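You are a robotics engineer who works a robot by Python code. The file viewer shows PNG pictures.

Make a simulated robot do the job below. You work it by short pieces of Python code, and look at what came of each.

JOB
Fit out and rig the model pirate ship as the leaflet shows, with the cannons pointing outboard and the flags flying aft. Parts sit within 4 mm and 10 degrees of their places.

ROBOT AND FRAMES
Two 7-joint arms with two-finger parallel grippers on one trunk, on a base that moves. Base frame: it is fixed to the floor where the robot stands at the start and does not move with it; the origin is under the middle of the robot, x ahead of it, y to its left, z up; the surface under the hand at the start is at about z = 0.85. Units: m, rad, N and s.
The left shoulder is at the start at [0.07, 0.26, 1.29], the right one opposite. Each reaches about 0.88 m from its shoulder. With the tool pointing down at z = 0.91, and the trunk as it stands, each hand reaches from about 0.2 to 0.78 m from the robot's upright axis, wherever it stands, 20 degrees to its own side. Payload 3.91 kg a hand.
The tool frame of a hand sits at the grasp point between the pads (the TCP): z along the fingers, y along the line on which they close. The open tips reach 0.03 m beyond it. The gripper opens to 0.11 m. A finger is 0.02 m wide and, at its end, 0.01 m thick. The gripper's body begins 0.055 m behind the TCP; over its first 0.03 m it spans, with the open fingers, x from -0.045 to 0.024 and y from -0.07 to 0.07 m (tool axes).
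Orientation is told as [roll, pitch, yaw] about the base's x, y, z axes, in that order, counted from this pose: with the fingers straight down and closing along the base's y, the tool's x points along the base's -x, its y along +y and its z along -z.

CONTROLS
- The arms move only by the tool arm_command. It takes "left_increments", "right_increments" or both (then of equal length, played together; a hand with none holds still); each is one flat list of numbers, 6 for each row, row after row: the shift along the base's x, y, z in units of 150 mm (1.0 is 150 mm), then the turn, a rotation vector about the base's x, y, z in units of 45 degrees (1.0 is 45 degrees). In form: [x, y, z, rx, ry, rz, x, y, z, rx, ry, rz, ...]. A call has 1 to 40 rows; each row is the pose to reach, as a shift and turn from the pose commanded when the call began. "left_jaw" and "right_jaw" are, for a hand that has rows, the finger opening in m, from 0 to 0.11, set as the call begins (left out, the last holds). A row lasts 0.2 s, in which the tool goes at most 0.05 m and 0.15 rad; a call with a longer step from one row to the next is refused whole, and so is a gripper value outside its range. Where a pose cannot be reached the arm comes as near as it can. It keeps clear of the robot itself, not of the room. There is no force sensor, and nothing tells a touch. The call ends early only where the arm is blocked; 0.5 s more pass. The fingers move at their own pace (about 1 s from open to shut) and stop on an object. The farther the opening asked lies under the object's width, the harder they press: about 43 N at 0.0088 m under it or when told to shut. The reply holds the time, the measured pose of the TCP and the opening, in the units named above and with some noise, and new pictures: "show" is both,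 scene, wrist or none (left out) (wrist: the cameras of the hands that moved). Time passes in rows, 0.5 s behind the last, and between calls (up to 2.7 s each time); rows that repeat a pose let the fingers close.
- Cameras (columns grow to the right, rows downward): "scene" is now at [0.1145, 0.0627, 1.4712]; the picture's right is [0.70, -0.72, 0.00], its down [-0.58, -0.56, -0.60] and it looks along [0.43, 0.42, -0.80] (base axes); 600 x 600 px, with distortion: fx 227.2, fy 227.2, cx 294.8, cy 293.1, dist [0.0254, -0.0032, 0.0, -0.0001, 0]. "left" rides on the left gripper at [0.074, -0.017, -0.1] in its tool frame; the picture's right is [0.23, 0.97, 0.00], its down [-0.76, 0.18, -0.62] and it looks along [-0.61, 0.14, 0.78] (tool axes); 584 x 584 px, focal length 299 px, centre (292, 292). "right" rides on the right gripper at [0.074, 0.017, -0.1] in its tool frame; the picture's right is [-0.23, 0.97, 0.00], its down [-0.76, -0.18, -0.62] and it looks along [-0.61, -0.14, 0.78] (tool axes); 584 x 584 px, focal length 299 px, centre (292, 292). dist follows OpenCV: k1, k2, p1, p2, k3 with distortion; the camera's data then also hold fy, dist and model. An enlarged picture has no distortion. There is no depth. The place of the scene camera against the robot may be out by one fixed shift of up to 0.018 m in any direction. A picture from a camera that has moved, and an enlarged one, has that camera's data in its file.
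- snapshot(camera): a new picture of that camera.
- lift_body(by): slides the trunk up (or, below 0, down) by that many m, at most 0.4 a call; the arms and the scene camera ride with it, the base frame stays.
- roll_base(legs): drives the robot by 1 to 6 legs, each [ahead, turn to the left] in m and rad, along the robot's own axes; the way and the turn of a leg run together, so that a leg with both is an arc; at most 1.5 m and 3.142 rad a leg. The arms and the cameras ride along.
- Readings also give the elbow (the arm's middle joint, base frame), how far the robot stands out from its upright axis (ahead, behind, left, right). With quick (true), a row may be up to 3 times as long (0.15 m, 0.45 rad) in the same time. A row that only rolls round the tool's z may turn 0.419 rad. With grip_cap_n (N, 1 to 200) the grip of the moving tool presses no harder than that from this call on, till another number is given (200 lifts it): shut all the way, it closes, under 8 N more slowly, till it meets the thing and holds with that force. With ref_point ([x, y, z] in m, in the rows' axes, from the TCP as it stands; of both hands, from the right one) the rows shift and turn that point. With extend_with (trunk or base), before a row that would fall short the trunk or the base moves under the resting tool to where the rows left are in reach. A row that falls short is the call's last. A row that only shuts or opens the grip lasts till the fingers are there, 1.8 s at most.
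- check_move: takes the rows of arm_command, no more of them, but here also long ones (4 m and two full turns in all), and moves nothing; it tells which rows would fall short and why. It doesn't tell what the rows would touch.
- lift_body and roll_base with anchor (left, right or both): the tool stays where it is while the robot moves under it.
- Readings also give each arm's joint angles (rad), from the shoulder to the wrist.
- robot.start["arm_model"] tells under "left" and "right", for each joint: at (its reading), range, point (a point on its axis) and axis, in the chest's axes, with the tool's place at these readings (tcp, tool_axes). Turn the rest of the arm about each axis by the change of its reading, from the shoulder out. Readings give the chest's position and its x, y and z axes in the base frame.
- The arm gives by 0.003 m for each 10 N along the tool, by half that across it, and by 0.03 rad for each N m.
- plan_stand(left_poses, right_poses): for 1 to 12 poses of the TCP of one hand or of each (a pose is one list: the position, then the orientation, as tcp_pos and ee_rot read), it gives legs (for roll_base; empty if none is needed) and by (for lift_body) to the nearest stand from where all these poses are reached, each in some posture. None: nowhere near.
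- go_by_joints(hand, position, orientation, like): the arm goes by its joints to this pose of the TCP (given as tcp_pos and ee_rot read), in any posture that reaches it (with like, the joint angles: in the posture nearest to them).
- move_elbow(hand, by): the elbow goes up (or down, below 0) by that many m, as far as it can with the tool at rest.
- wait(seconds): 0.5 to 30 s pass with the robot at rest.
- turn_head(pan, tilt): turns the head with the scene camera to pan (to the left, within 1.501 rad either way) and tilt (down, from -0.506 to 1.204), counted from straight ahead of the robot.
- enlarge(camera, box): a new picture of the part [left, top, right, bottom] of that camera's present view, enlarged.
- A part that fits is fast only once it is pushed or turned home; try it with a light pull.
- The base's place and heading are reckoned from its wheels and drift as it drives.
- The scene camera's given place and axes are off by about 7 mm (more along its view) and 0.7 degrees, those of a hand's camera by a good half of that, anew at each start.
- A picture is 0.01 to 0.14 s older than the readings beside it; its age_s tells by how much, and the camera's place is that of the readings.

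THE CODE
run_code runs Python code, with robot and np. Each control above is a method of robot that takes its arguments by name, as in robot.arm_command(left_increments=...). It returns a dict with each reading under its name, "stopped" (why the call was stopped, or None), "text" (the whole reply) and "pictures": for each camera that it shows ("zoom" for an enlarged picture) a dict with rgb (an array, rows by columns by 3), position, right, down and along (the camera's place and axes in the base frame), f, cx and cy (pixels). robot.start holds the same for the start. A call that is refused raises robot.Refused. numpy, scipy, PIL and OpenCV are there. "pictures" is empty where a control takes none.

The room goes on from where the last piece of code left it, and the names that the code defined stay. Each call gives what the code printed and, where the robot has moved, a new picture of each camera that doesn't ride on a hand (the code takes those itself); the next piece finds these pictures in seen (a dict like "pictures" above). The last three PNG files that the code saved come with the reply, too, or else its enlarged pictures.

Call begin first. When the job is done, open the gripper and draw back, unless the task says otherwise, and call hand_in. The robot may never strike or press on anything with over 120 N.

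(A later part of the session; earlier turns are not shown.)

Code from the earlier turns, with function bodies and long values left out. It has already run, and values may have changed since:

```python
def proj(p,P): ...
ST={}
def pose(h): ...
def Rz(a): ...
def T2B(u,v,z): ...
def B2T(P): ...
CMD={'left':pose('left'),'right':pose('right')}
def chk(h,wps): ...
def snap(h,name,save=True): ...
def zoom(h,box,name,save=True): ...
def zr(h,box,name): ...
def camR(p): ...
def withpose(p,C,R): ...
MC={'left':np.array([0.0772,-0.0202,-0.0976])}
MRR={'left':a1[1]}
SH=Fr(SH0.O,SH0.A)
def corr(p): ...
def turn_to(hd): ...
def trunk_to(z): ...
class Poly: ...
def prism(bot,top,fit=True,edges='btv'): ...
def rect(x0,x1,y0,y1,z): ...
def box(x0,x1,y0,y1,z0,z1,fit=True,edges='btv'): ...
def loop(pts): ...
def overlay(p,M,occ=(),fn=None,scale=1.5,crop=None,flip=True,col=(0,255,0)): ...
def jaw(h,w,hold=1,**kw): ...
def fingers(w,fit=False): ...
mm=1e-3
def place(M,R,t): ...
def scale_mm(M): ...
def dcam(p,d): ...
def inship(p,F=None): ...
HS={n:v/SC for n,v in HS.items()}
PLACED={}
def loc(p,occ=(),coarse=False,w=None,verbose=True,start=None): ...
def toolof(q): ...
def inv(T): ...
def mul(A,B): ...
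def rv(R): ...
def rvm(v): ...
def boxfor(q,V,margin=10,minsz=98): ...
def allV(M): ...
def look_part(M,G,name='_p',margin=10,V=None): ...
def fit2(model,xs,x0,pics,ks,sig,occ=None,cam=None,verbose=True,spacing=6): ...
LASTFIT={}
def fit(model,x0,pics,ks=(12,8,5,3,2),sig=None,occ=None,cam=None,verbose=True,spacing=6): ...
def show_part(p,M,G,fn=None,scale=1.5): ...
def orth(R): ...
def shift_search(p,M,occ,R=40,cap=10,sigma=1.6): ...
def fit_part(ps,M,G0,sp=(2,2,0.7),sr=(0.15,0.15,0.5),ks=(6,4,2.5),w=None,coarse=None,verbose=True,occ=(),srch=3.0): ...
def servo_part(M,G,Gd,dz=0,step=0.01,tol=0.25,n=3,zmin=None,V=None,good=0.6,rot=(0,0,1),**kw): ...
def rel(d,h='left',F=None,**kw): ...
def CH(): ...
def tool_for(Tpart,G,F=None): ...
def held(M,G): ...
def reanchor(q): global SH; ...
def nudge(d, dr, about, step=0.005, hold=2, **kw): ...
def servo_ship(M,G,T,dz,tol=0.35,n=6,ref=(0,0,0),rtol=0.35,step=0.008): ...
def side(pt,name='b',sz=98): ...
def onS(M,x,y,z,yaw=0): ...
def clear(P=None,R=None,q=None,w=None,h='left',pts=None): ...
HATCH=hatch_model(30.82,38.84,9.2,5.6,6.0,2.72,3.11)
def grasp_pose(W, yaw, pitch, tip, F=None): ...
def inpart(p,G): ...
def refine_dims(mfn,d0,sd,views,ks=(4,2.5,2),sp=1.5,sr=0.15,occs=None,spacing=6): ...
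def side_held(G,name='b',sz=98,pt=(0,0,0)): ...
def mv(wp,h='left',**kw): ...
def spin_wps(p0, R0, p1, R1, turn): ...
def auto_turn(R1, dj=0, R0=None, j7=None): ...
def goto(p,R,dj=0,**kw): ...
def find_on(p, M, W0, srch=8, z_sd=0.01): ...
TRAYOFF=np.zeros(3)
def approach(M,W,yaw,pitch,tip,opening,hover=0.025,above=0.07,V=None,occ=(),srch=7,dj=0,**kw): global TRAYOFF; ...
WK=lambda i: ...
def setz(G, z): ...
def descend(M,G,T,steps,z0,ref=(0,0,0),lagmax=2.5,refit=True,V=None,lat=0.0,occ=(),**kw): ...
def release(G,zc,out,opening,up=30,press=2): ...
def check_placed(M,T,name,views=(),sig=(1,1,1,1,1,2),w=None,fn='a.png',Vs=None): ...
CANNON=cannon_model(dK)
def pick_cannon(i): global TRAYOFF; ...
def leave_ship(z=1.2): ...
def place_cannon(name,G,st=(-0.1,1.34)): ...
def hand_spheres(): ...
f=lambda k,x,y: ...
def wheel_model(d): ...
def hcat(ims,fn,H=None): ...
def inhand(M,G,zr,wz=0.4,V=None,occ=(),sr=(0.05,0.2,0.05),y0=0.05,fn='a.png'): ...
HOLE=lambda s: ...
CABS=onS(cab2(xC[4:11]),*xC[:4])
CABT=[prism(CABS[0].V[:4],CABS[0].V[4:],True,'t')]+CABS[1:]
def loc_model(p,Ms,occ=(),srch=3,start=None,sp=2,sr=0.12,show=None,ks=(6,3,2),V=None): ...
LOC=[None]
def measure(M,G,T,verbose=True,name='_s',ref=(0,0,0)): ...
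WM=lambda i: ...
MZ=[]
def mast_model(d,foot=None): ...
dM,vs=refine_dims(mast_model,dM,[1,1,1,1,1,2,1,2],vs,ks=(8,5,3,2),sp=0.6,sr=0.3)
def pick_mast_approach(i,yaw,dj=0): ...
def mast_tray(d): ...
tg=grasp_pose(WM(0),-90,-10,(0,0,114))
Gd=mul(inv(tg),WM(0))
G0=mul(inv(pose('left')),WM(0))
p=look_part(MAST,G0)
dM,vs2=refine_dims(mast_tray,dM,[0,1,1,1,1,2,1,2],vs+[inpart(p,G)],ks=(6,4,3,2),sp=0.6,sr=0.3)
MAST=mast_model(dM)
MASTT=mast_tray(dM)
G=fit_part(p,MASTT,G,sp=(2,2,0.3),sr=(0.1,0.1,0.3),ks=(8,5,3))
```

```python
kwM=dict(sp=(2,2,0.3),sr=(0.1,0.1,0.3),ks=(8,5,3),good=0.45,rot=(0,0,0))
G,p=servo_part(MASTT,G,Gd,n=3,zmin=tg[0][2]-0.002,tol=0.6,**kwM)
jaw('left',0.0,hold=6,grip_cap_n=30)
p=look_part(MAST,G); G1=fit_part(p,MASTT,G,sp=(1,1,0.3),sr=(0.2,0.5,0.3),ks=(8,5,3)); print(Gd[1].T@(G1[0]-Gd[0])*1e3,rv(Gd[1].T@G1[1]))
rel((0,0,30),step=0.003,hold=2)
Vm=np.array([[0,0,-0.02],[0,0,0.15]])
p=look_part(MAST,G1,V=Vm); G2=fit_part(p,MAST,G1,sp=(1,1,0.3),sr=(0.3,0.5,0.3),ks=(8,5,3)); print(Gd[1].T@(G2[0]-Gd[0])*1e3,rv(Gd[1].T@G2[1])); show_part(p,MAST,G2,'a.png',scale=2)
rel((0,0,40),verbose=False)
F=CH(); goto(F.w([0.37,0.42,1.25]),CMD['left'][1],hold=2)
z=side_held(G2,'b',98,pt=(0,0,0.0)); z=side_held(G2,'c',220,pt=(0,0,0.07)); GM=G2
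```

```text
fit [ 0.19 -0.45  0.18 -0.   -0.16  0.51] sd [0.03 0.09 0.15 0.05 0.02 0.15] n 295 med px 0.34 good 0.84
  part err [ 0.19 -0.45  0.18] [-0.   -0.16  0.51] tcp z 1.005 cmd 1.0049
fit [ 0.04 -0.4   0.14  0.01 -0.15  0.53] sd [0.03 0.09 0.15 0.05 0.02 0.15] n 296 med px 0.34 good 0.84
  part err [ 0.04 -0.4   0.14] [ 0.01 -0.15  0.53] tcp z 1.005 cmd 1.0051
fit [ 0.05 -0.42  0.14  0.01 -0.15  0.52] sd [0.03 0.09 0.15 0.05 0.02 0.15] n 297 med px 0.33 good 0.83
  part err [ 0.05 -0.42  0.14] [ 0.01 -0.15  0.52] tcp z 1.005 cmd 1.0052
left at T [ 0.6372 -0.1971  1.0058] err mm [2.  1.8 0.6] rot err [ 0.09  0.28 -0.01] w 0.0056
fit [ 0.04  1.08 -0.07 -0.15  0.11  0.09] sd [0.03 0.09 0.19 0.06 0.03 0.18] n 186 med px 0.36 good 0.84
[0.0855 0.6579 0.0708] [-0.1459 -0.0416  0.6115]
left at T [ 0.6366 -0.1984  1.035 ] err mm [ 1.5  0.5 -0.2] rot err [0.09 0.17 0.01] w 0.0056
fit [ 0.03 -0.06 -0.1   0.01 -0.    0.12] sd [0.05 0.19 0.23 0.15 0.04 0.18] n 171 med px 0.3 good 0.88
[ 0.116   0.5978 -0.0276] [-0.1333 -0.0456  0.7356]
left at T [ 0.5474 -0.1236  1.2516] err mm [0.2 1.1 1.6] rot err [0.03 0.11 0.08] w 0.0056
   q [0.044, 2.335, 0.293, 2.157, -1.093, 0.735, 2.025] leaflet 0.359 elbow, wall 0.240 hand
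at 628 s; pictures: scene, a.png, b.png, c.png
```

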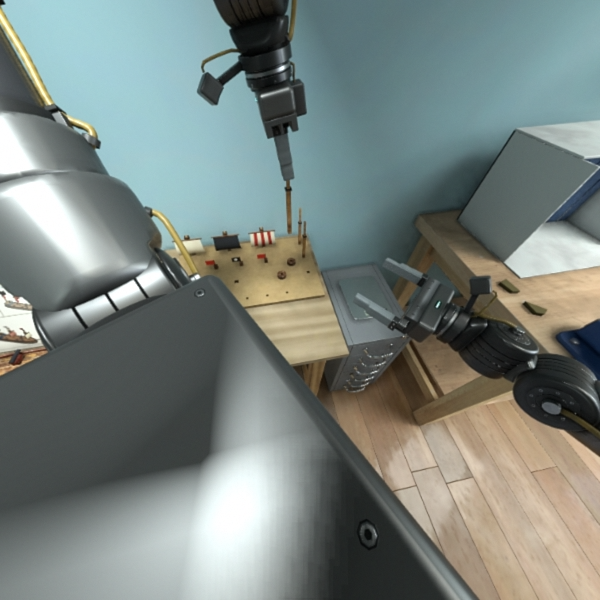

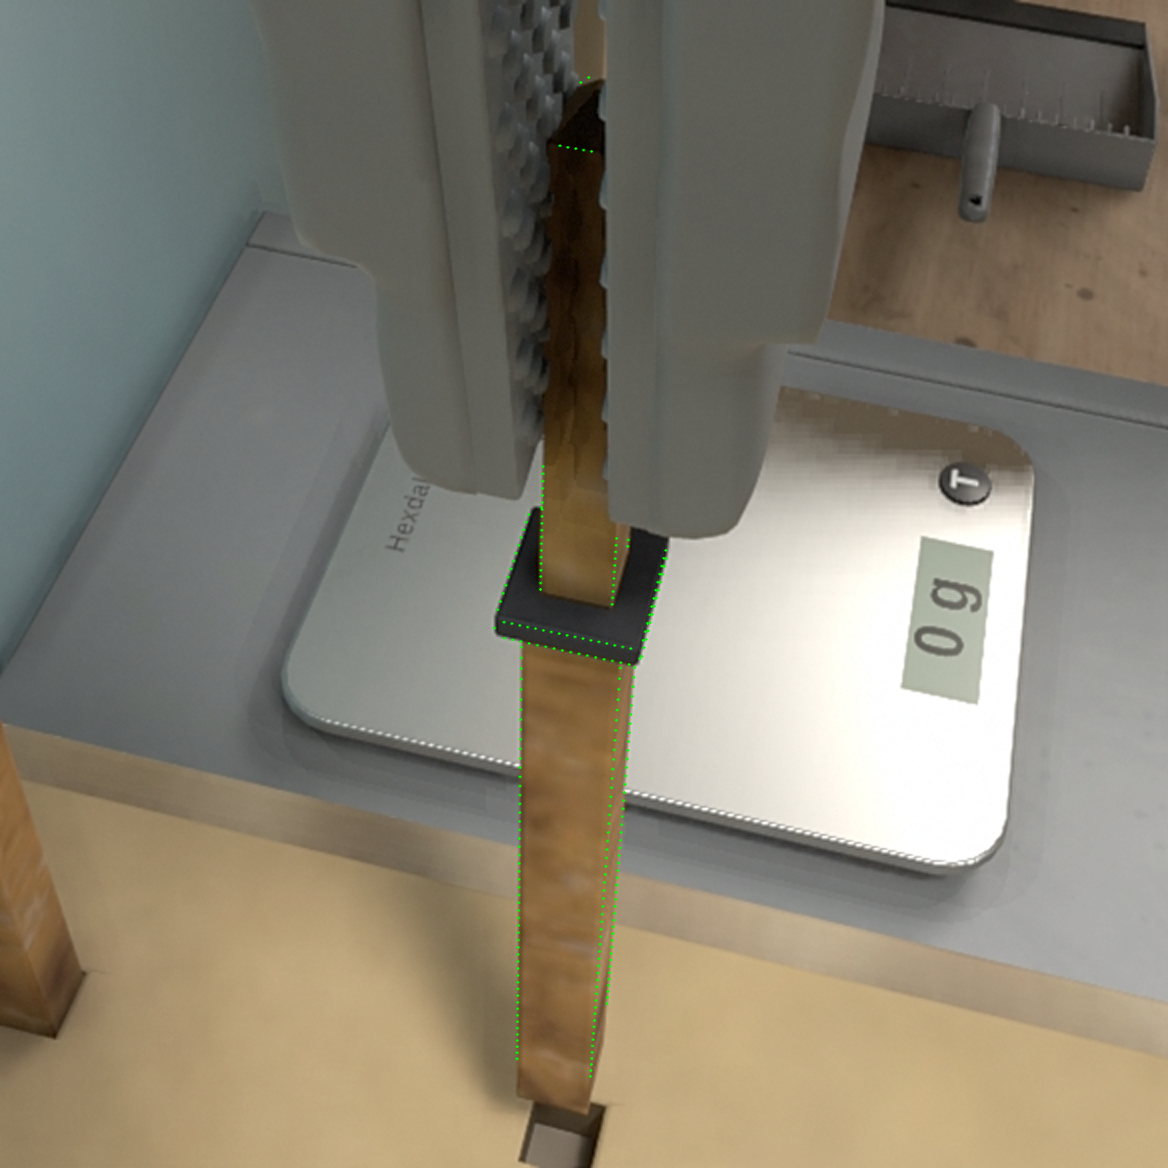

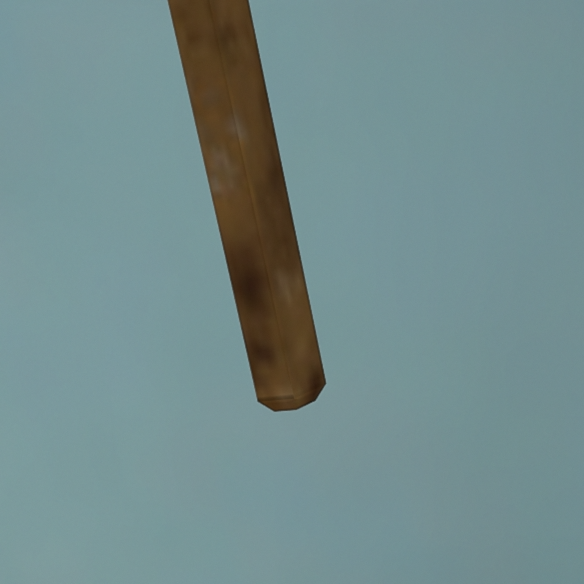

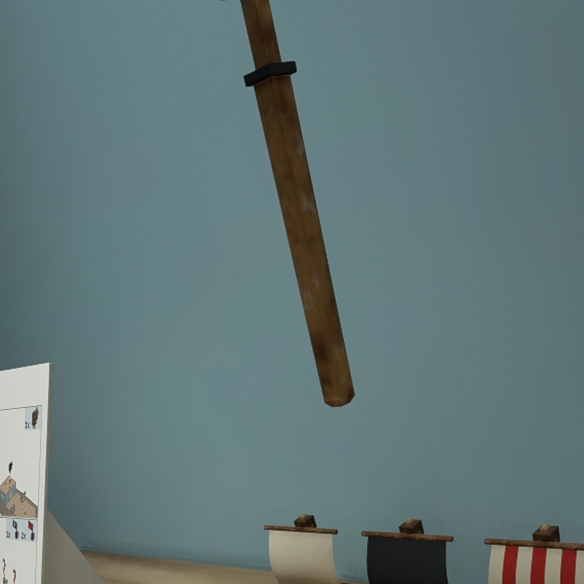

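```python
pr=snap('right','_r',save=False); MC['right']=np.array([0.074,0.017,-0.1]); MRR['right']=orth(pr['tool'][1].T@camR(pr))
FOOT=[-9.5,-11.3,6.0]; MASTF=mast_model(dM,FOOT)
def stand(hd,z,keepR=None,zt0=1.19):
    F=CH(); zt=max(zt0,zt0+ST['chest position'][2]-z)
    goto(F.w([0.37,0.42,zt]),CMD['left'][1] if keepR is None else keepR,verbose=False)
    if z>ST['chest position'][2]: trunk_to(z); turn_to(hd)
    else: turn_to(hd); trunk_to(z)
stand(-0.1,1.30,zt0=1.23)
def mastT(name,yaw,h): return (HS[name]+[0,0,(h-FOOT[1])*mm],Rz(np.radians(yaw)))
P,R=tool_for(mastT('miz',-90,100),GM)
goto(SH.w([0.04,-0.03,0.29]),R,dj=-0.6); mv([(P,R),tool_for(mastT('miz',-90,30),GM)],hold=2)
p=snap('left','a'); q=loc(p,held(MASTF,GM),coarse=True); reanchor(q); snap('right','b');
```

```text
chest [0.0022, -0.0006, 1.2999] None
base [0.0057, -0.0015, -0.086] None left T [0.5128 0.2225 1.2918]
left at T [0.451  0.4621 1.1752] err mm [ 1.6  1.  -0.8] rot err [ 0.01 -0.18 -0.07] w 0.0056
   q [0.305, 2.251, -0.63, 2.049, -1.197, 0.564, -0.925] leaflet 0.158 hand, wall 0.275 hand
left at T [0.4103 0.6425 1.1013] err mm [-0.2  2.3 -1.1] rot err [ 0.01 -0.18  0.05] w 0.0056
   q [0.41, 2.149, -1.197, 1.578, -1.044, 0.543, -1.478] leaflet 0.132 hand, wall 0.316 hand
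coarse 139 / 139
loc n 251 / 259 med 0.084 d mm [ 0.4   1.08 -1.32] d deg [-0.07 -0.05  0.15] sd [0.16 0.07 0.11]
ship moved by [-0.5 -1.1  1.3] -0.15
at 640 s; pictures: scene, a.png, b.png
```

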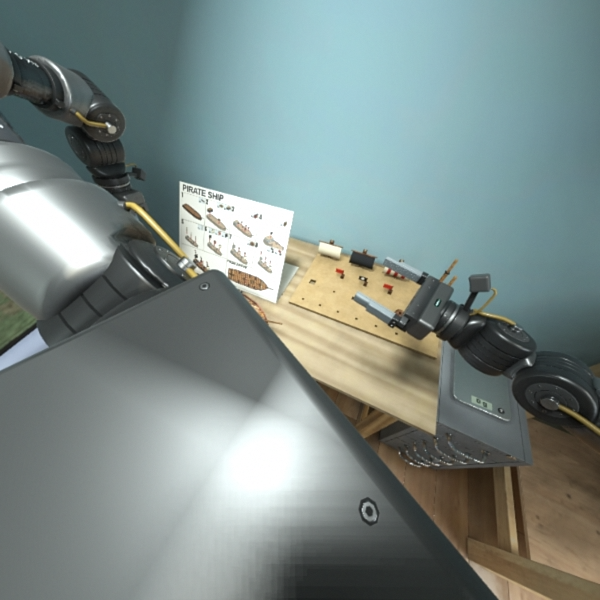

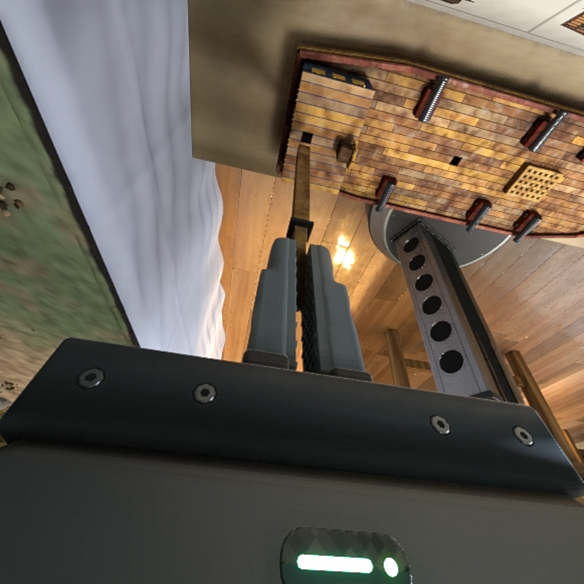

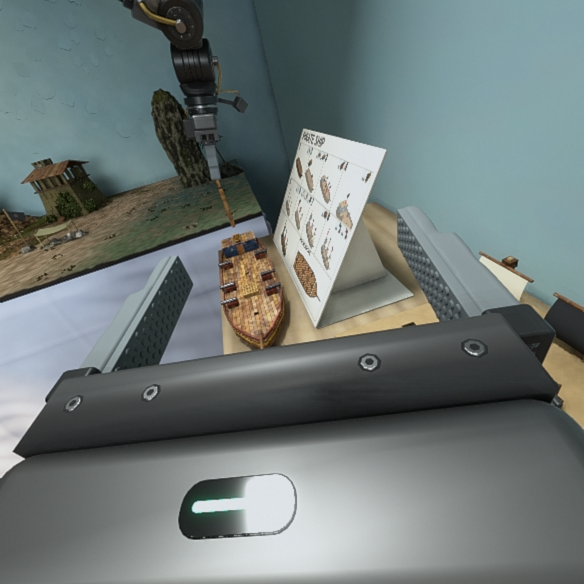

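```python
def loc_right(Ms,V,occ=(),srch=14,show=None,name='_rz'):
    p=snap('right','_r',save=False); q=inship(corr(p))
    z=zoom('right',boxfor(q,V,6),name,save=False); z=withpose(z,q['position'],camR(q))
    s,sc=shift_search(z,Ms,occ,R=int(min(110,srch*mm*z['f']/np.linalg.norm(allV(Ms).mean(0)-z['position']))))
    # take the shift as a small turn of the camera
    d=np.degrees(camR(z)@np.array([s[1],-s[0],0])/z['f'])*1.0
    c=allV(Ms).mean(0)
    u0=proj(z,c)[0]; J=np.array([proj(dcam(z,[0,0,0,*e*0.1]),c)[0]-u0 for e in np.eye(3)]).T/0.1; d=np.linalg.pinv(J)@s
    x=fit2(lambda x,i:Ms,[0,0,0,*d],[0]*6,[z],(6,3,2),[3,3,3,.5,.5,.5],occ=lambda x,i:occ,cam=lambda x,i:dcam(z,x),verbose=True)
    o=dcam(z,x)
    if show: overlay(o,Ms,occ,fn=show,flip=False)
    return o
def ship_edges():
    return CABS+onS(HATCH[:1],-0.38,-82.42,0.3)+[m for n in('s1','s2','s3','p1','p2','p3') for m in place(CANNON,Rz(0 if n[0]=='s' else np.pi),HS[n])]
p=snap('left','_s',save=False); q=loc(p,held(MASTF,GM)); TL=toolof(q); Pm=mul(TL,GM)
zl=look_part(MASTF,GM,V=Vm)
Vv=np.vstack([allV(CABS),allV(place(MASTF,Pm[1],Pm[0]))[:8]])
zr_=loc_right(CABS[:1]+ship_edges()[3:],Vv,occ=PLACED['wheel']+place(MASTF,Pm[1],Pm[0]),show='a.png')
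zrt=inpart(zr_,TL)
def GGm(x): return (GM[0]+GM[1]@(np.array(x[:3])*mm),GM[1]@rvm(x[3:6]))
def mdm(x,i): return place(mast_model(x[6:14],x[14:17]),*GGm(x)[::-1])
x=fit(mdm,np.r_[[0]*6,dM,FOOT],[zl,zrt],ks=(8,5,3,2),sig=[2,2,2,.5,.5,.5, .3,0,.3,.3,.2,2,0,0, 3,3,0.5],occ=lambda x,i:fingers(0.0056))
hcat([overlay(zl,mdm(x,0),fingers(0.0056),scale=2,crop=40),overlay(zrt,mdm(x,0),fingers(0.0056),scale=2,crop=40,flip=False)],'b.png',1100)
```

```text
loc n 252 / 259 med 0.08 d mm [ 0.03 -0.04  0.02] d deg [-0.07 -0.05 -0.  ] sd [0.16 0.07 0.11]
fit [ 0.55 -8.58  4.32  0.13 -0.27 -0.12] sd [1.48 0.62 0.91 0.05 0.07 0.09] n 198 med px 0.23 good 0.88
fit [ -0.09  -0.1    0.1   -0.12   0.12   0.01   8.91  90.49  13.13   0.36   6.49 144.7    1.79 148.29 -13.5  -11.3    6.  ] sd [0.03 0.06 0.09 0.05 0.03 0.27 0.04 0.   0.05 0.11 0.05 0.13 0.   0.   0.32 3.   0.5 ] n 285 med px 0.29 good 0.89
at 640 s; pictures: a.png, b.png
```

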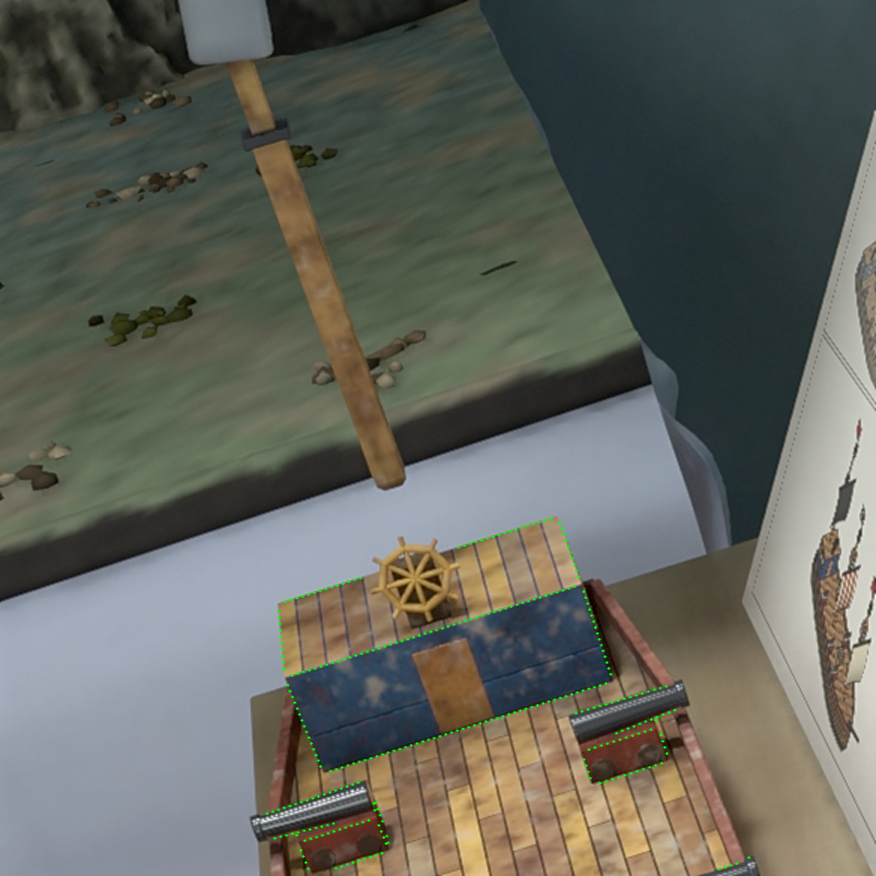

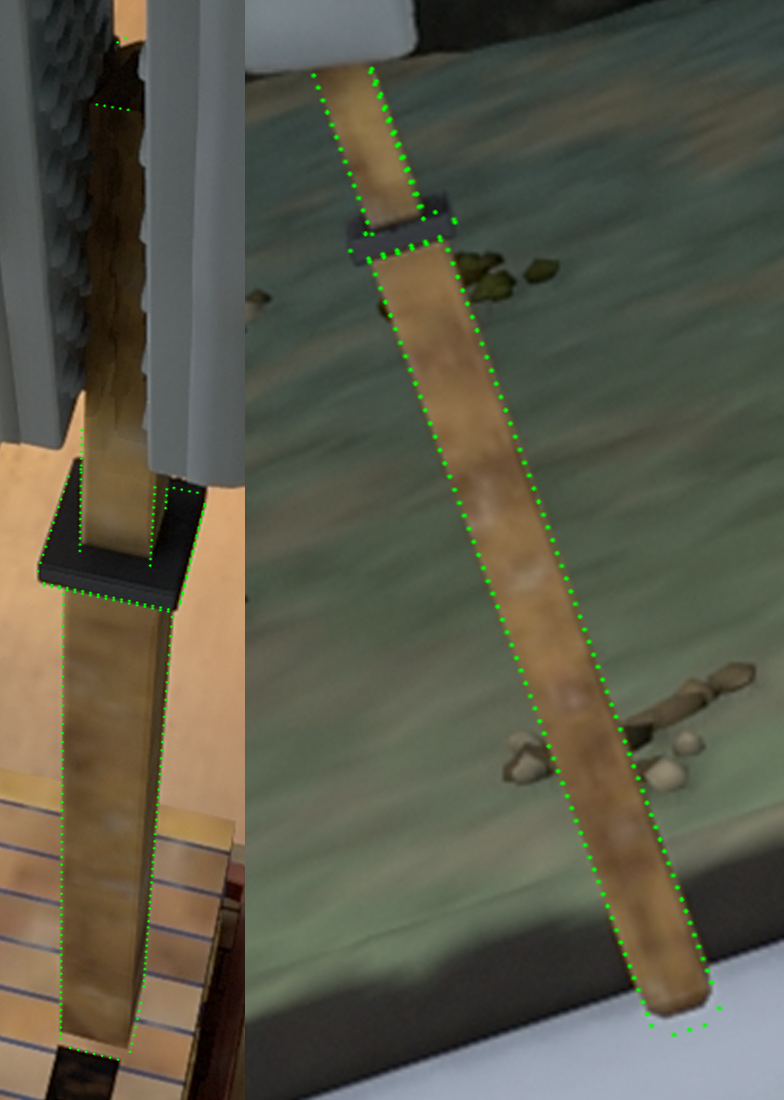

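```python
x=fit(mdm,np.r_[x[:6],dM,-9,-10.8,6],[zl,zrt],ks=(4,3,2),sig=[2,2,2,.5,.5,.5, .3,0,.3,0,.2,2,0,0, 2,2,0.5],occ=lambda x,i:fingers(0.0056))
hcat([overlay(zl,mdm(x,0),fingers(0.0056),scale=2,crop=40),overlay(zrt,mdm(x,0),fingers(0.0056),scale=2,crop=40,flip=False)],'b.png',1100)
GM=GGm(x); dM=x[6:14].copy(); FOOT=[x[14],x[14]-1.6,6.0]; MASTF=mast_model(dM,FOOT); MASTT=mast_tray(dM); MAST=mast_model(dM)
REF=np.array([0,0,FOOT[1]*mm]); T=mastT('miz',-90,0)
WOCC=[Poly(m.V,m.F,m.E,False) for m in PLACED['wheel']]
LOC[0]=lambda p,occ:loc_model(p,CABT[:2]+WOCC,occ,show='a.png')
e,er,q=measure(MASTF,GM,T,ref=REF); LOC[0]=None;  e,er,q=measure(MASTF,GM,T,ref=REF)
LOC[0]=lambda p,occ:loc_model(p,CABT[:2]+WOCC,occ,show='a.png')
e,er,q=servo_ship(MASTF,GM,T,4,tol=0.3,ref=REF,n=7)
zr('left',boxfor(q,[HS['miz']]),'c');
```

```text
fit [ -0.06  -0.1    0.05  -0.16   0.03  -0.36   8.88  90.49  12.78   2.37   6.53 144.87   1.79 148.29  -9.35 -11.52   6.01] sd [0.03 0.06 0.07 0.05 0.03 0.26 0.04 0.   0.05 0.   0.05 0.11 0.   0.   0.2  0.33 0.5 ] n 269 med px 0.22 good 0.95
  pos err [ 1.17  2.59 28.92] rot [ 0.19  0.03 -0.47] n 178 sd [0.36 0.48 0.27] d [ 0.5 -0.6 -0.4] w 0.0056
  pos err [ 1.07  2.64 29.19] rot [ 0.12 -0.04 -0.35] n 253 sd [0.16 0.07 0.11] d [ 0. -0.  0.] w 0.0056
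  pos err [ 1.17  2.59 24.92] rot [ 0.19  0.04 -0.47] n 178 sd [0.36 0.48 0.27] d [ 0.5 -0.6 -0.4] w 0.0056
  pos err [-0.52  0.98  0.1 ] rot [0.02 0.07 0.08] n 167 sd [0.31 0.43 0.25] d [0.2 0.4 0.4] w 0.0056
  pos err [ 0.56 -0.17  0.14] rot [0.13 0.05 0.08] n 169 sd [0.31 0.43 0.26] d [ 0.5 -1.4  0.2] w 0.0056
  pos err [-0.31 -0.56 -0.18] rot [0.09 0.03 0.07] n 169 sd [0.31 0.43 0.25] d [ 0.2 -0.8 -0.5] w 0.0056
  pos err [-0.18 -0.41 -0.11] rot [0.1  0.02 0.08] n 169 sd [0.31 0.43 0.25] d [ 0.1 -0.9 -0.5] w 0.0056
  pos err [1.09 0.4  0.52] rot [0.05 0.04 0.08] n 169 sd [0.31 0.43 0.26] d [-0.7 -1.5  0.8] w 0.0056
  pos err [-0.81 -0.46  0.18] rot [0.03 0.01 0.08] n 169 sd [0.31 0.44 0.25] d [-0.2 -0.5  0.6] w 0.0056
  pos err [-0.08 -0.27 -0.07] rot [0.04 0.02 0.09] n 169 sd [0.31 0.43 0.26] d [-0.9 -0.7  2.1] w 0.0056
at 645 s; pictures: scene, b.png, a.png, c.png
```

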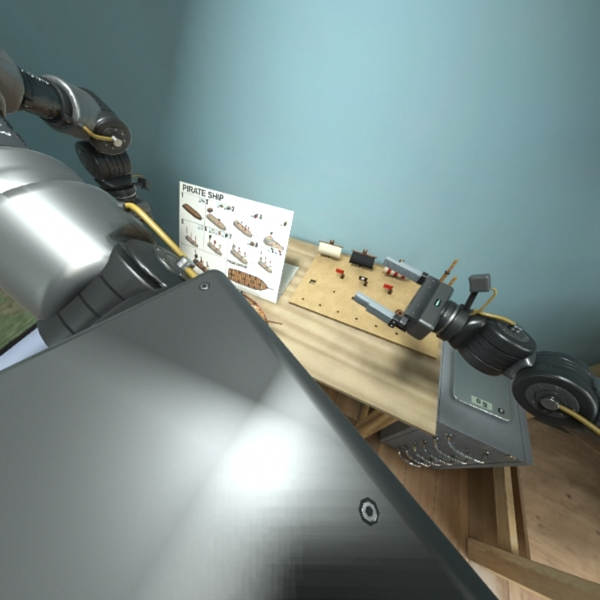

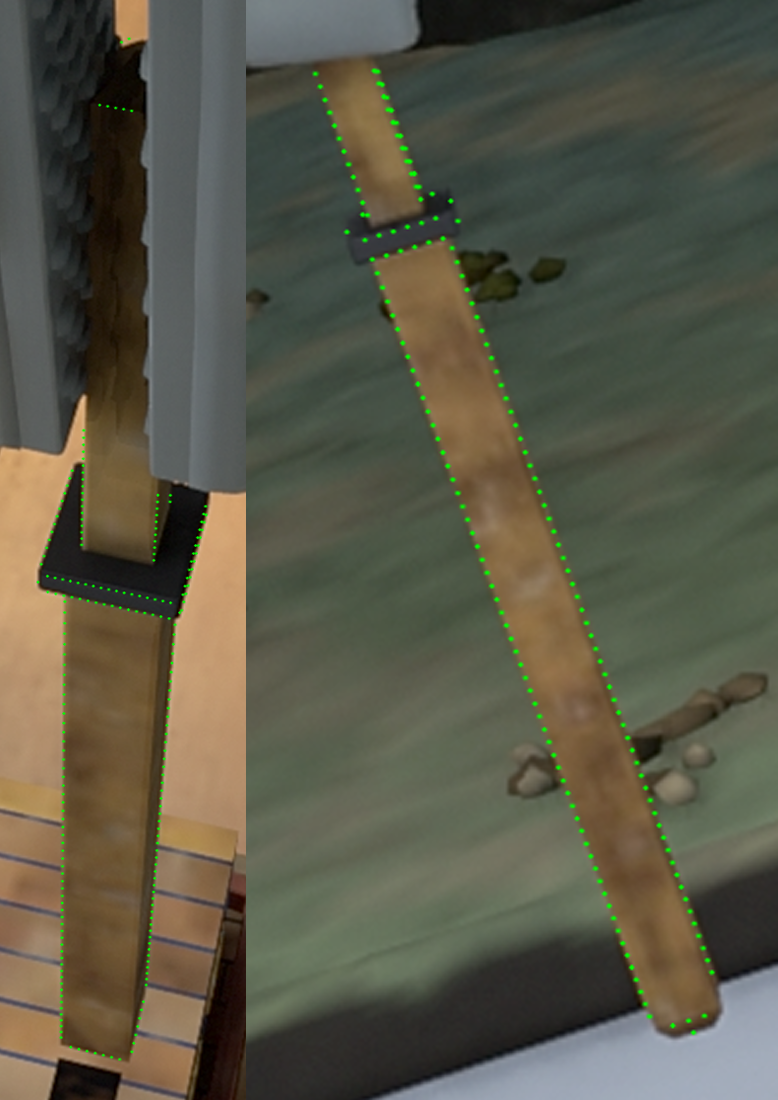

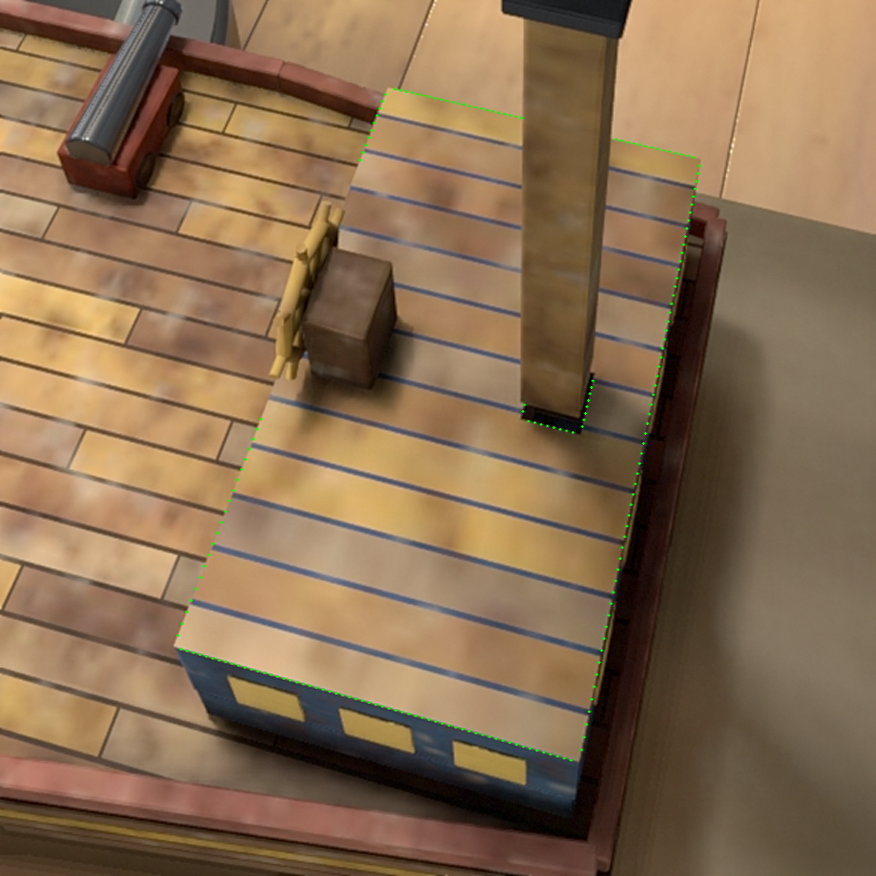

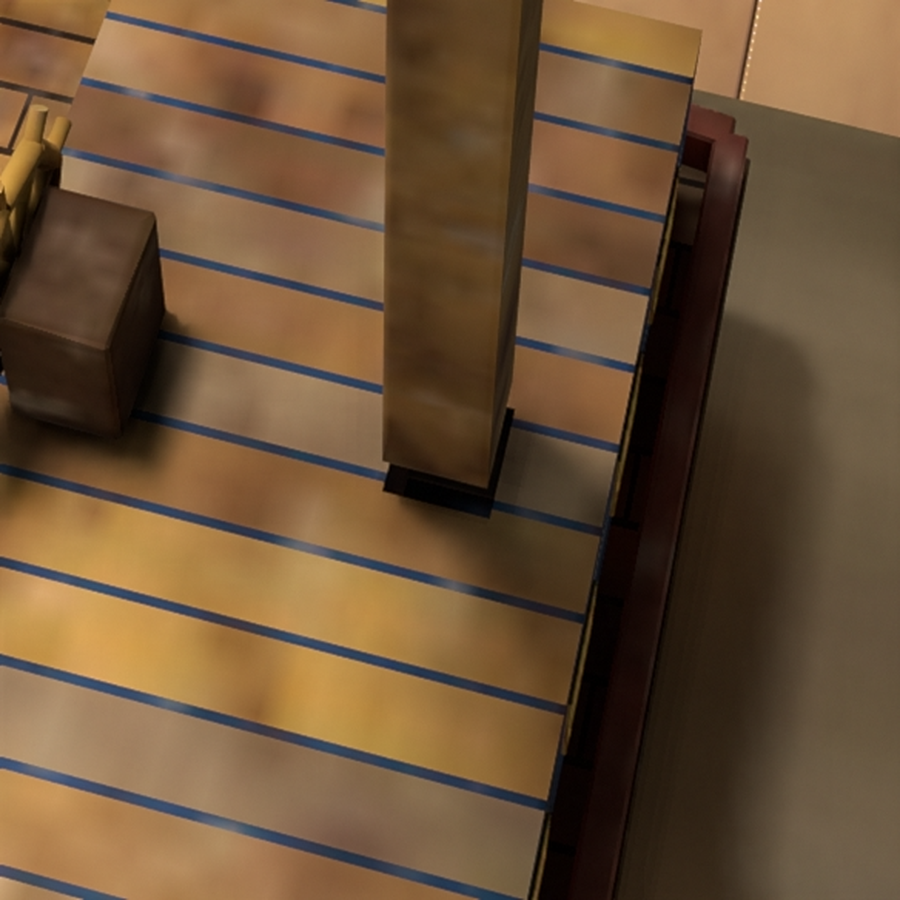

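```python
def descend2(M,G,T,steps,z0,ref=(0,0,0),lagmax=2.5,V=None,lat=0.0,Mfit=None,latz=-1e9,occ=(),sp=(1,1,0.5),sr=(0.3,0.5,0.2)):
    zc=z0; out=None; Mfit=Mfit or M
    for s in steps:
        d=np.array([0,0,-s],float)
        if out is not None and lat and out[0][2]>latz: d[:2]=-lat*np.clip(out[0][:2],-1,1)*(np.abs(out[0][:2])>0.3)
        r=nudge(d,[0,0,0],G[0],step=0.002); zc-=s
        p=look_part(Mfit,G,V=V); G2=fit_part(p,Mfit,G,sr=sr,sp=sp,verbose=False,srch=1.5,ks=(5,3,2),occ=occ)
        sl=f'slip {np.round(np.r_[G[1].T@(G2[0]-G[0])*1e3,rv(G[1].T@G2[1])],1)} {LASTFIT["good"]:.2f}'
        e,er,q=measure(M,G,T,verbose=False,ref=ref); out=(e,er,q)
        print(f'  cmd z {zc:.1f} pos',np.round(e,2),'rot',np.round(er,1),'lag',round(e[2]-zc,2),'n',q['n'],sl)
        if r.get('bad') or e[2]-zc>lagmax: print('  blocked'); break
        if LASTFIT.get('stopslip') and abs((G[1].T@(G2[0]-G[0]))[2])>0.0015: print('  slipped'); break
    return G,zc,out
GM,zc,out=descend2(MASTF,GM,T,[2,2,1.5,1.5,2,2],4+e[2],ref=REF,lat=0.7,latz=-1.5,V=Vm,Mfit=MAST)
zr('left',boxfor(out[2],[HS['miz']]),'c');
```

```text
cmd z 1.9 pos [0.02 0.28 1.95] rot [0.  0.1 0.1] lag 0.01 n 167 slip [-0.  0.  0.  0.  0.  0.] 0.94
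  cmd z -0.1 pos [ 0.28  0.42 -0.38] rot [0.  0.  0.1] lag -0.31 n 164 slip [-0.  0.  0.  0.  0.  0.] 0.95
  cmd z -1.6 pos [ 0.21 -0.3  -1.52] rot [0.1 0.1 0.2] lag 0.04 n 168 slip [-0.  0.  0. -0.  0.  0.] 0.96
  cmd z -3.1 pos [ 0.2  -0.24 -2.92] rot [0.  0.1 0.4] lag 0.15 n 165 slip [-0.1  0.   0.   0.   0.   0. ] 0.96
  cmd z -5.1 pos [ 0.19 -0.06 -5.28] rot [0.1 0.1 0.4] lag -0.21 n 164 slip [-0.1  0.   0.   0.   0.   0. ] 0.96
  cmd z -7.1 pos [ 0.18 -0.37 -6.65] rot [0.2 0.1 0.3] lag 0.42 n 164 slip [-0.2  0.   0.   0.   0.1  0. ] 0.95
at 650 s; pictures: scene, a.png, c.png
```

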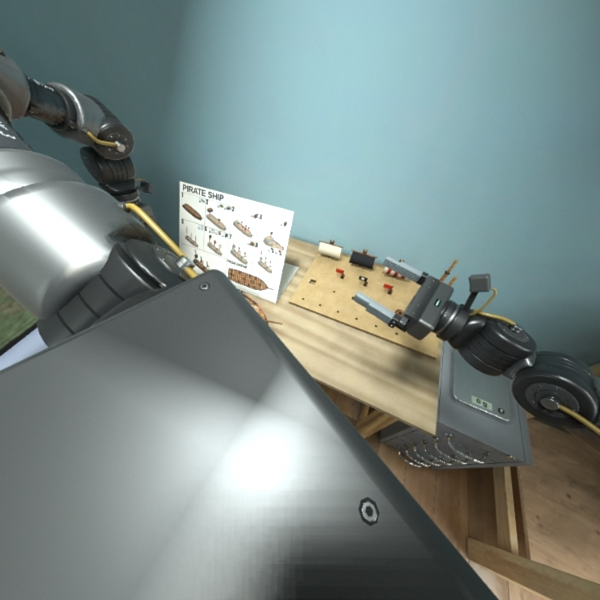

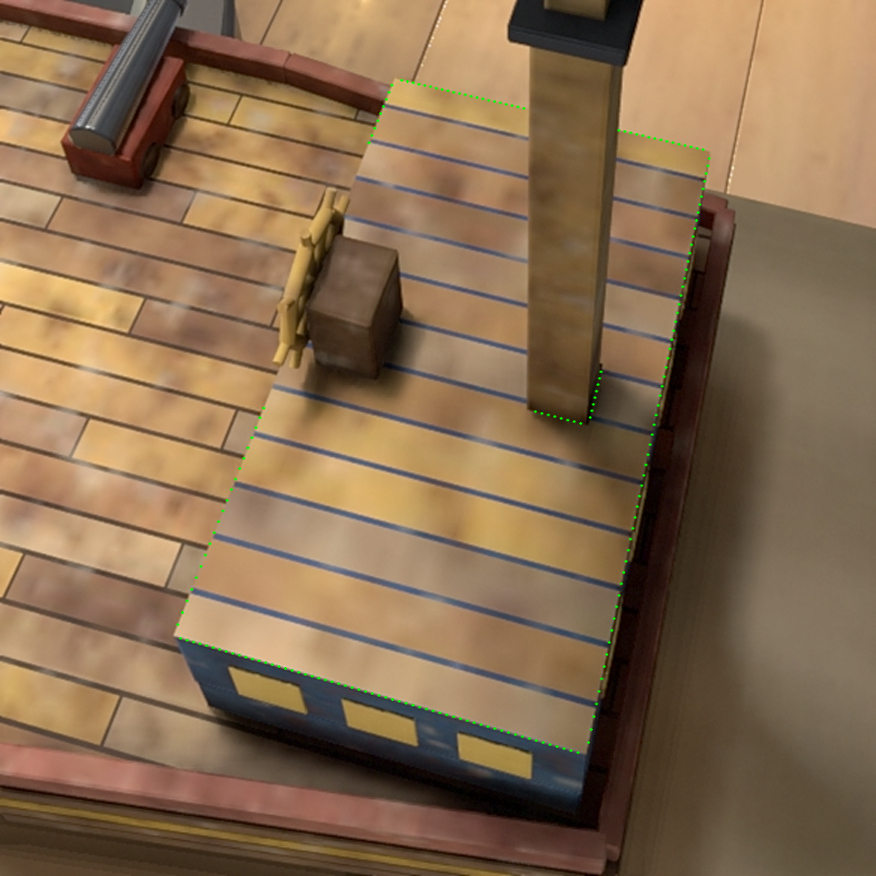

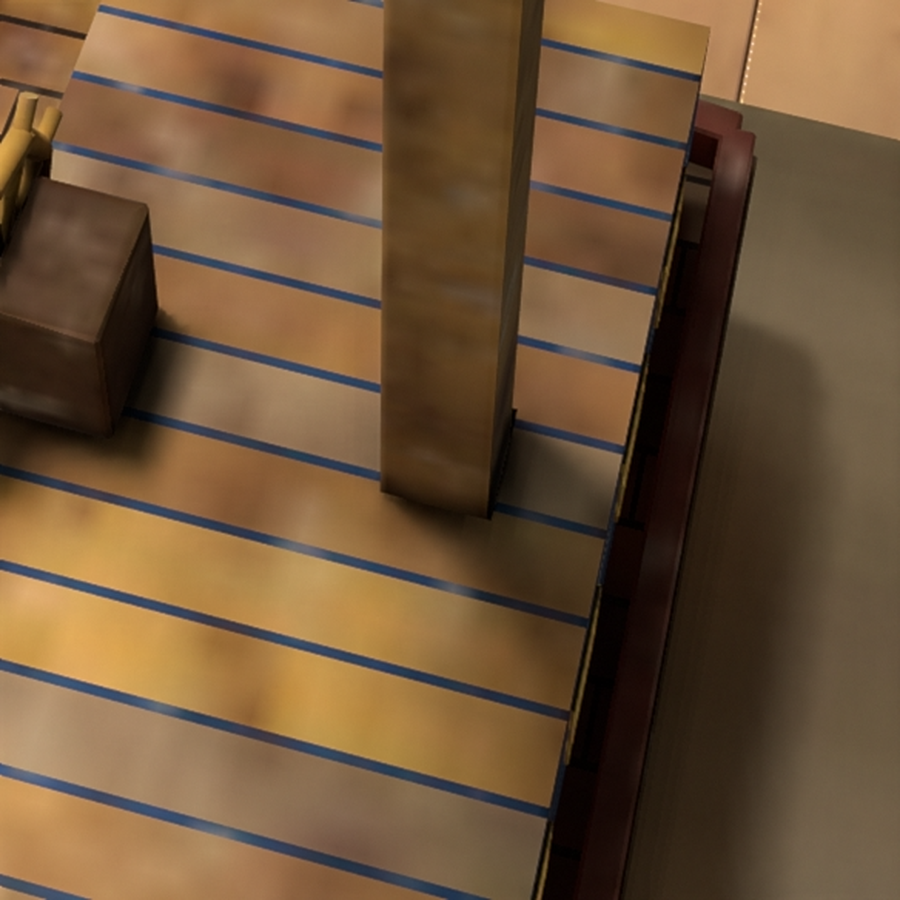

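```python
import inspect
GM,zc,out=descend2(MASTF,GM,T,[2,2,2,2,2,2,2],zc,ref=REF,V=Vm,Mfit=MAST,lagmax=2.0)
p=snap('left','a')
```

```text
cmd z -9.1 pos [ 0.22 -0.26 -9.14] rot [0.  0.1 0.3] lag -0.07 n 164 slip [-0.2 -0.   0.  -0.   0.1  0. ] 0.96
  cmd z -11.1 pos [  0.2   -0.33 -10.71] rot [0.3 0.1 0.3] lag 0.36 n 166 slip [-0.2 -0.   0.  -0.   0.1  0. ] 0.95
  cmd z -13.1 pos [  0.2   -0.51 -12.57] rot [-0.1  0.   0.3] lag 0.5 n 169 slip [-0.3  0.   0.   0.   0.1 -0. ] 0.95
  cmd z -15.1 pos [  0.22  -0.56 -14.4 ] rot [0.  0.1 0.2] lag 0.66 n 166 slip [-0.4 -0.1 -0.  -0.   0.2 -0. ] 0.94
  cmd z -17.1 pos [  0.21  -0.62 -16.7 ] rot [0.1 0.2 0.2] lag 0.36 n 167 slip [-0.4 -0.1 -0.  -0.   0.2 -0. ] 0.93
  cmd z -19.1 pos [  0.25  -0.63 -19.1 ] rot [0.1 0.1 0.2] lag -0.03 n 167 slip [-0.5 -0.1 -0.  -0.   0.2 -0. ] 0.93
  cmd z -21.1 pos [  0.28  -0.69 -19.16] rot [0.  0.  0.2] lag 1.9 n 170 slip [-0.5 -0.1 -0.  -0.   0.2 -0. ] 0.93
at 655 s; pictures: scene, a.png
```

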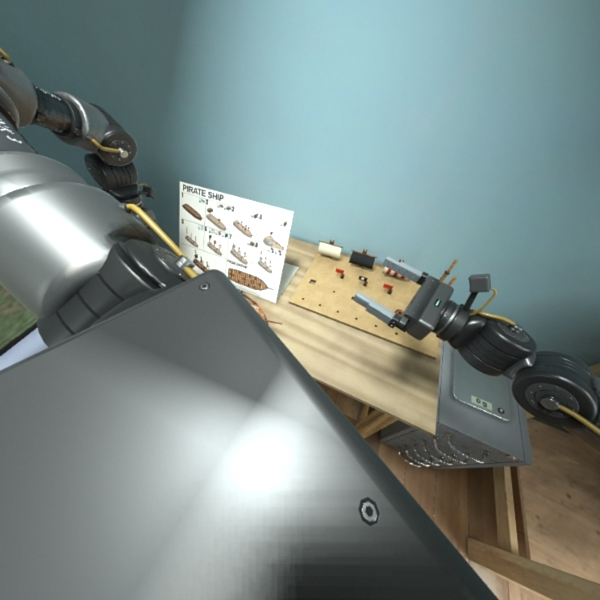

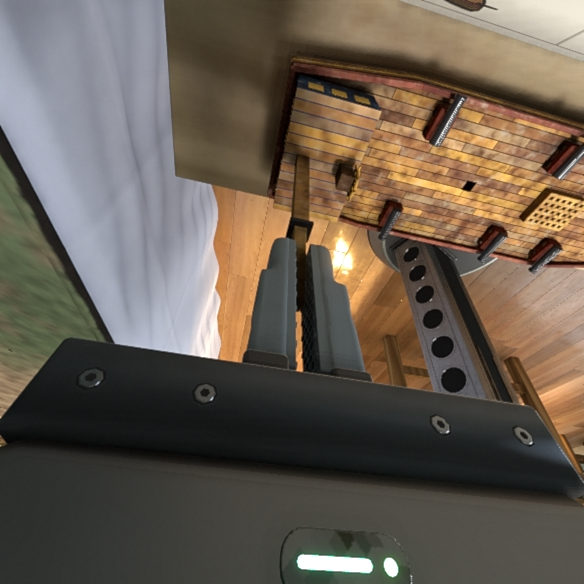

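```python
GM,zc,out=descend2(MASTF,GM,T,[2],zc,ref=REF,V=Vm,Mfit=MAST,lagmax=2.0)
print(PLACED if len(str(PLACED))<500 else len(PLACED))
```

```text
cmd z -23.1 pos [  0.28  -0.66 -19.19] rot [ 0.2 -0.3  0.2] lag 3.88 n 169 slip [-0.5 -0.1 -0.  -0.   0.2 -0.1] 0.94
  blocked
{'hatch': [<Poly object at 0x7fb8d1db7770>], 'cab': [<Poly object at 0x7fb8d1db6970>], 's3': [<Poly object at 0x7fb8d1dd9160>], 's2': [<Poly object at 0x7fb8d1dd8520>], 's1': [<Poly object at 0x7fb8d1dda820>], 'p3': [<Poly object at 0x7fb8d1dd8fa0>], 'p2': [<Poly object at 0x7fb8d1dda510>], 'p1': [<Poly object at 0x7fb8d1ddae40>], 'wheel': [<Poly object at 0x7fb8d1ddb770>]}
at 656 s; pictures: scene, a.png
```

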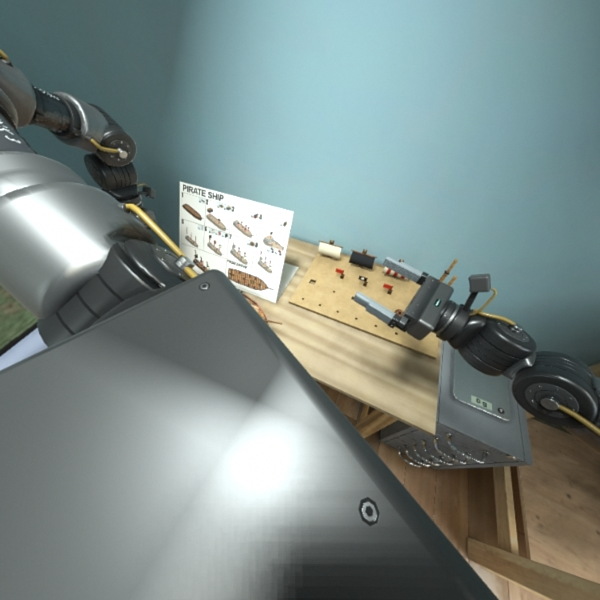

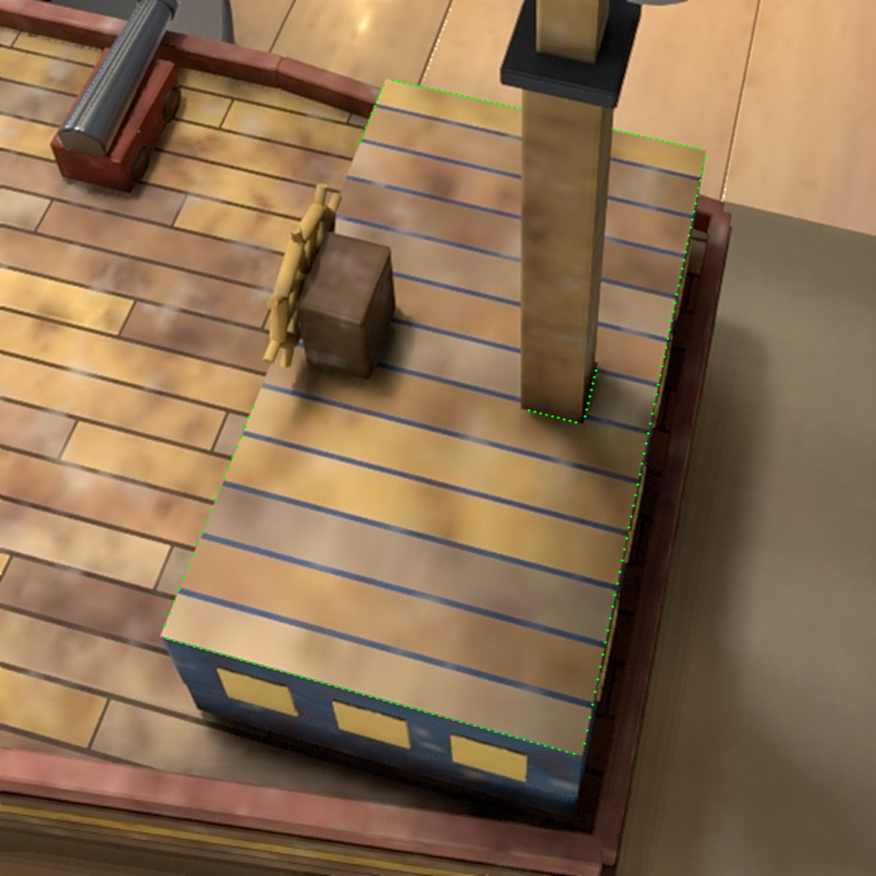

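```python
MIZ_pose=mul(toolof(out[2]),GM)
release(GM,zc,out,0.03,up=60,press=0)
print(MIZ_pose[0]*1e3, rv(MIZ_pose[1]))
print(B2T(CMD['left'][0]))
p=snap('left','a'); r=side(np.array([0,0.15,0.09]),'b',sz=200)
```

```text
[ -0.0154 148.9909  23.7408] [  0.3341  -0.0755 -89.7548]
[0.4096 0.6377 1.114 ]
at 660 s; pictures: scene, a.png, b.png
```

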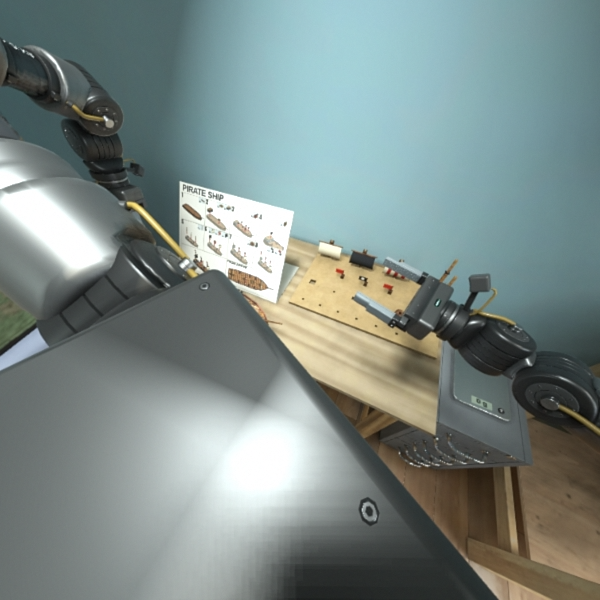

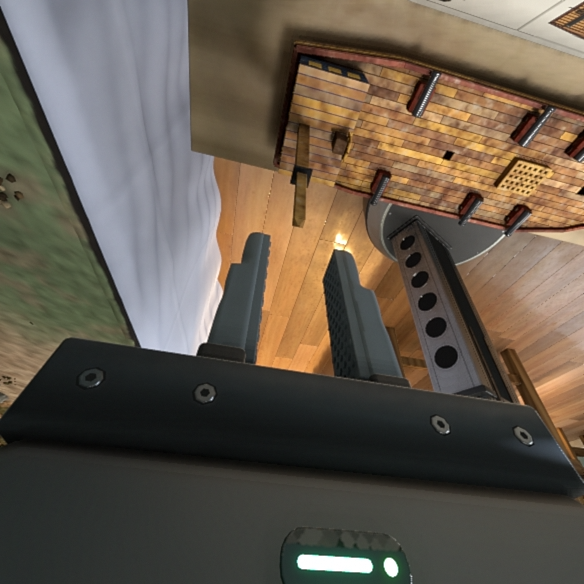

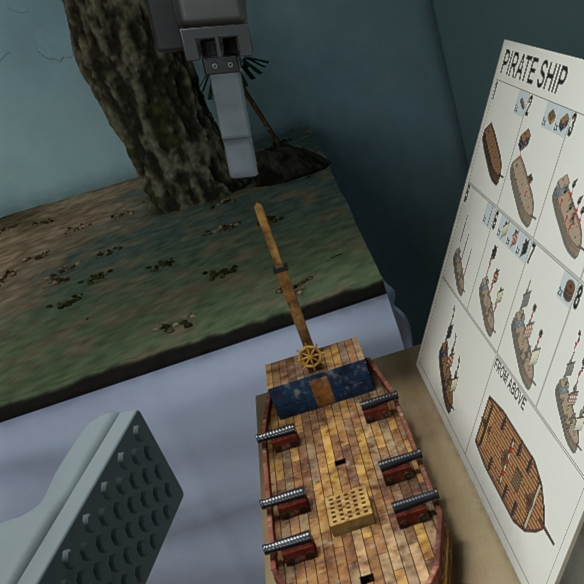

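```python
MP={'miz':(np.array([-0.00025,0.1497,0.02374]),Rz(np.radians(-90)))}
PLACED['miz']=place(MAST,MP['miz'][1],MP['miz'][0])
LOC_CAB=LOC[0]; LOC[0]=None
def leave_ship(z=1.22,zmin=1.14):
    P,R=CMD['left']; mv([(np.r_[P[:2],max(P[2],zmin)],R)],verbose=False); goto(T2B(0.48,0.35,max(z,P[2])),R,verbose=False)
print(kwM, TRAYOFF, REF, Vm)
```

```text
{'sp': (2, 2, 0.3), 'sr': (0.1, 0.1, 0.3), 'ks': (8, 5, 3), 'good': 0.45, 'rot': (0, 0, 0)} [-0.0012  0.0005  0.    ] [ 0.     0.    -0.011] [[ 0.    0.   -0.02]
 [ 0.    0.    0.15]]
at 660 s; pictures: none, as the robot has not moved
```

```python
leave_ship()
print(ST['left_joint angles'])
stand(-0.72,1.24,zt0=1.23)
W=WM(1); W=(W[0]+TRAYOFF,W[1]); tg=grasp_pose(W,-90,-10,(0,0,114)); Gd=mul(inv(tg),W)
print(B2T(tg[0]), B2T(CMD['left'][0]), ST['left_joint angles'])
wps=spin_wps(*CMD['left'],tg[0]+[0,0,0.09],tg[1],auto_turn(tg[1],0))
print(chk('left',wps+[tg]))
```

```text
[0.068, 2.299, -0.176, 2.131, -1.18, 0.703, -0.574]
base [0.0017, -0.0018, -0.725] None left T [ 0.5493 -0.1237  1.2908]
chest [0.0016, 0.0012, 1.24] None
[ 0.7101 -0.1985  1.0051] [ 0.5487 -0.1239  1.2318] [-0.199, 2.45, 0.316, 2.007, -1.199, 0.923, -0.323]
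every row is in reach
at 670 s; pictures: scene
```

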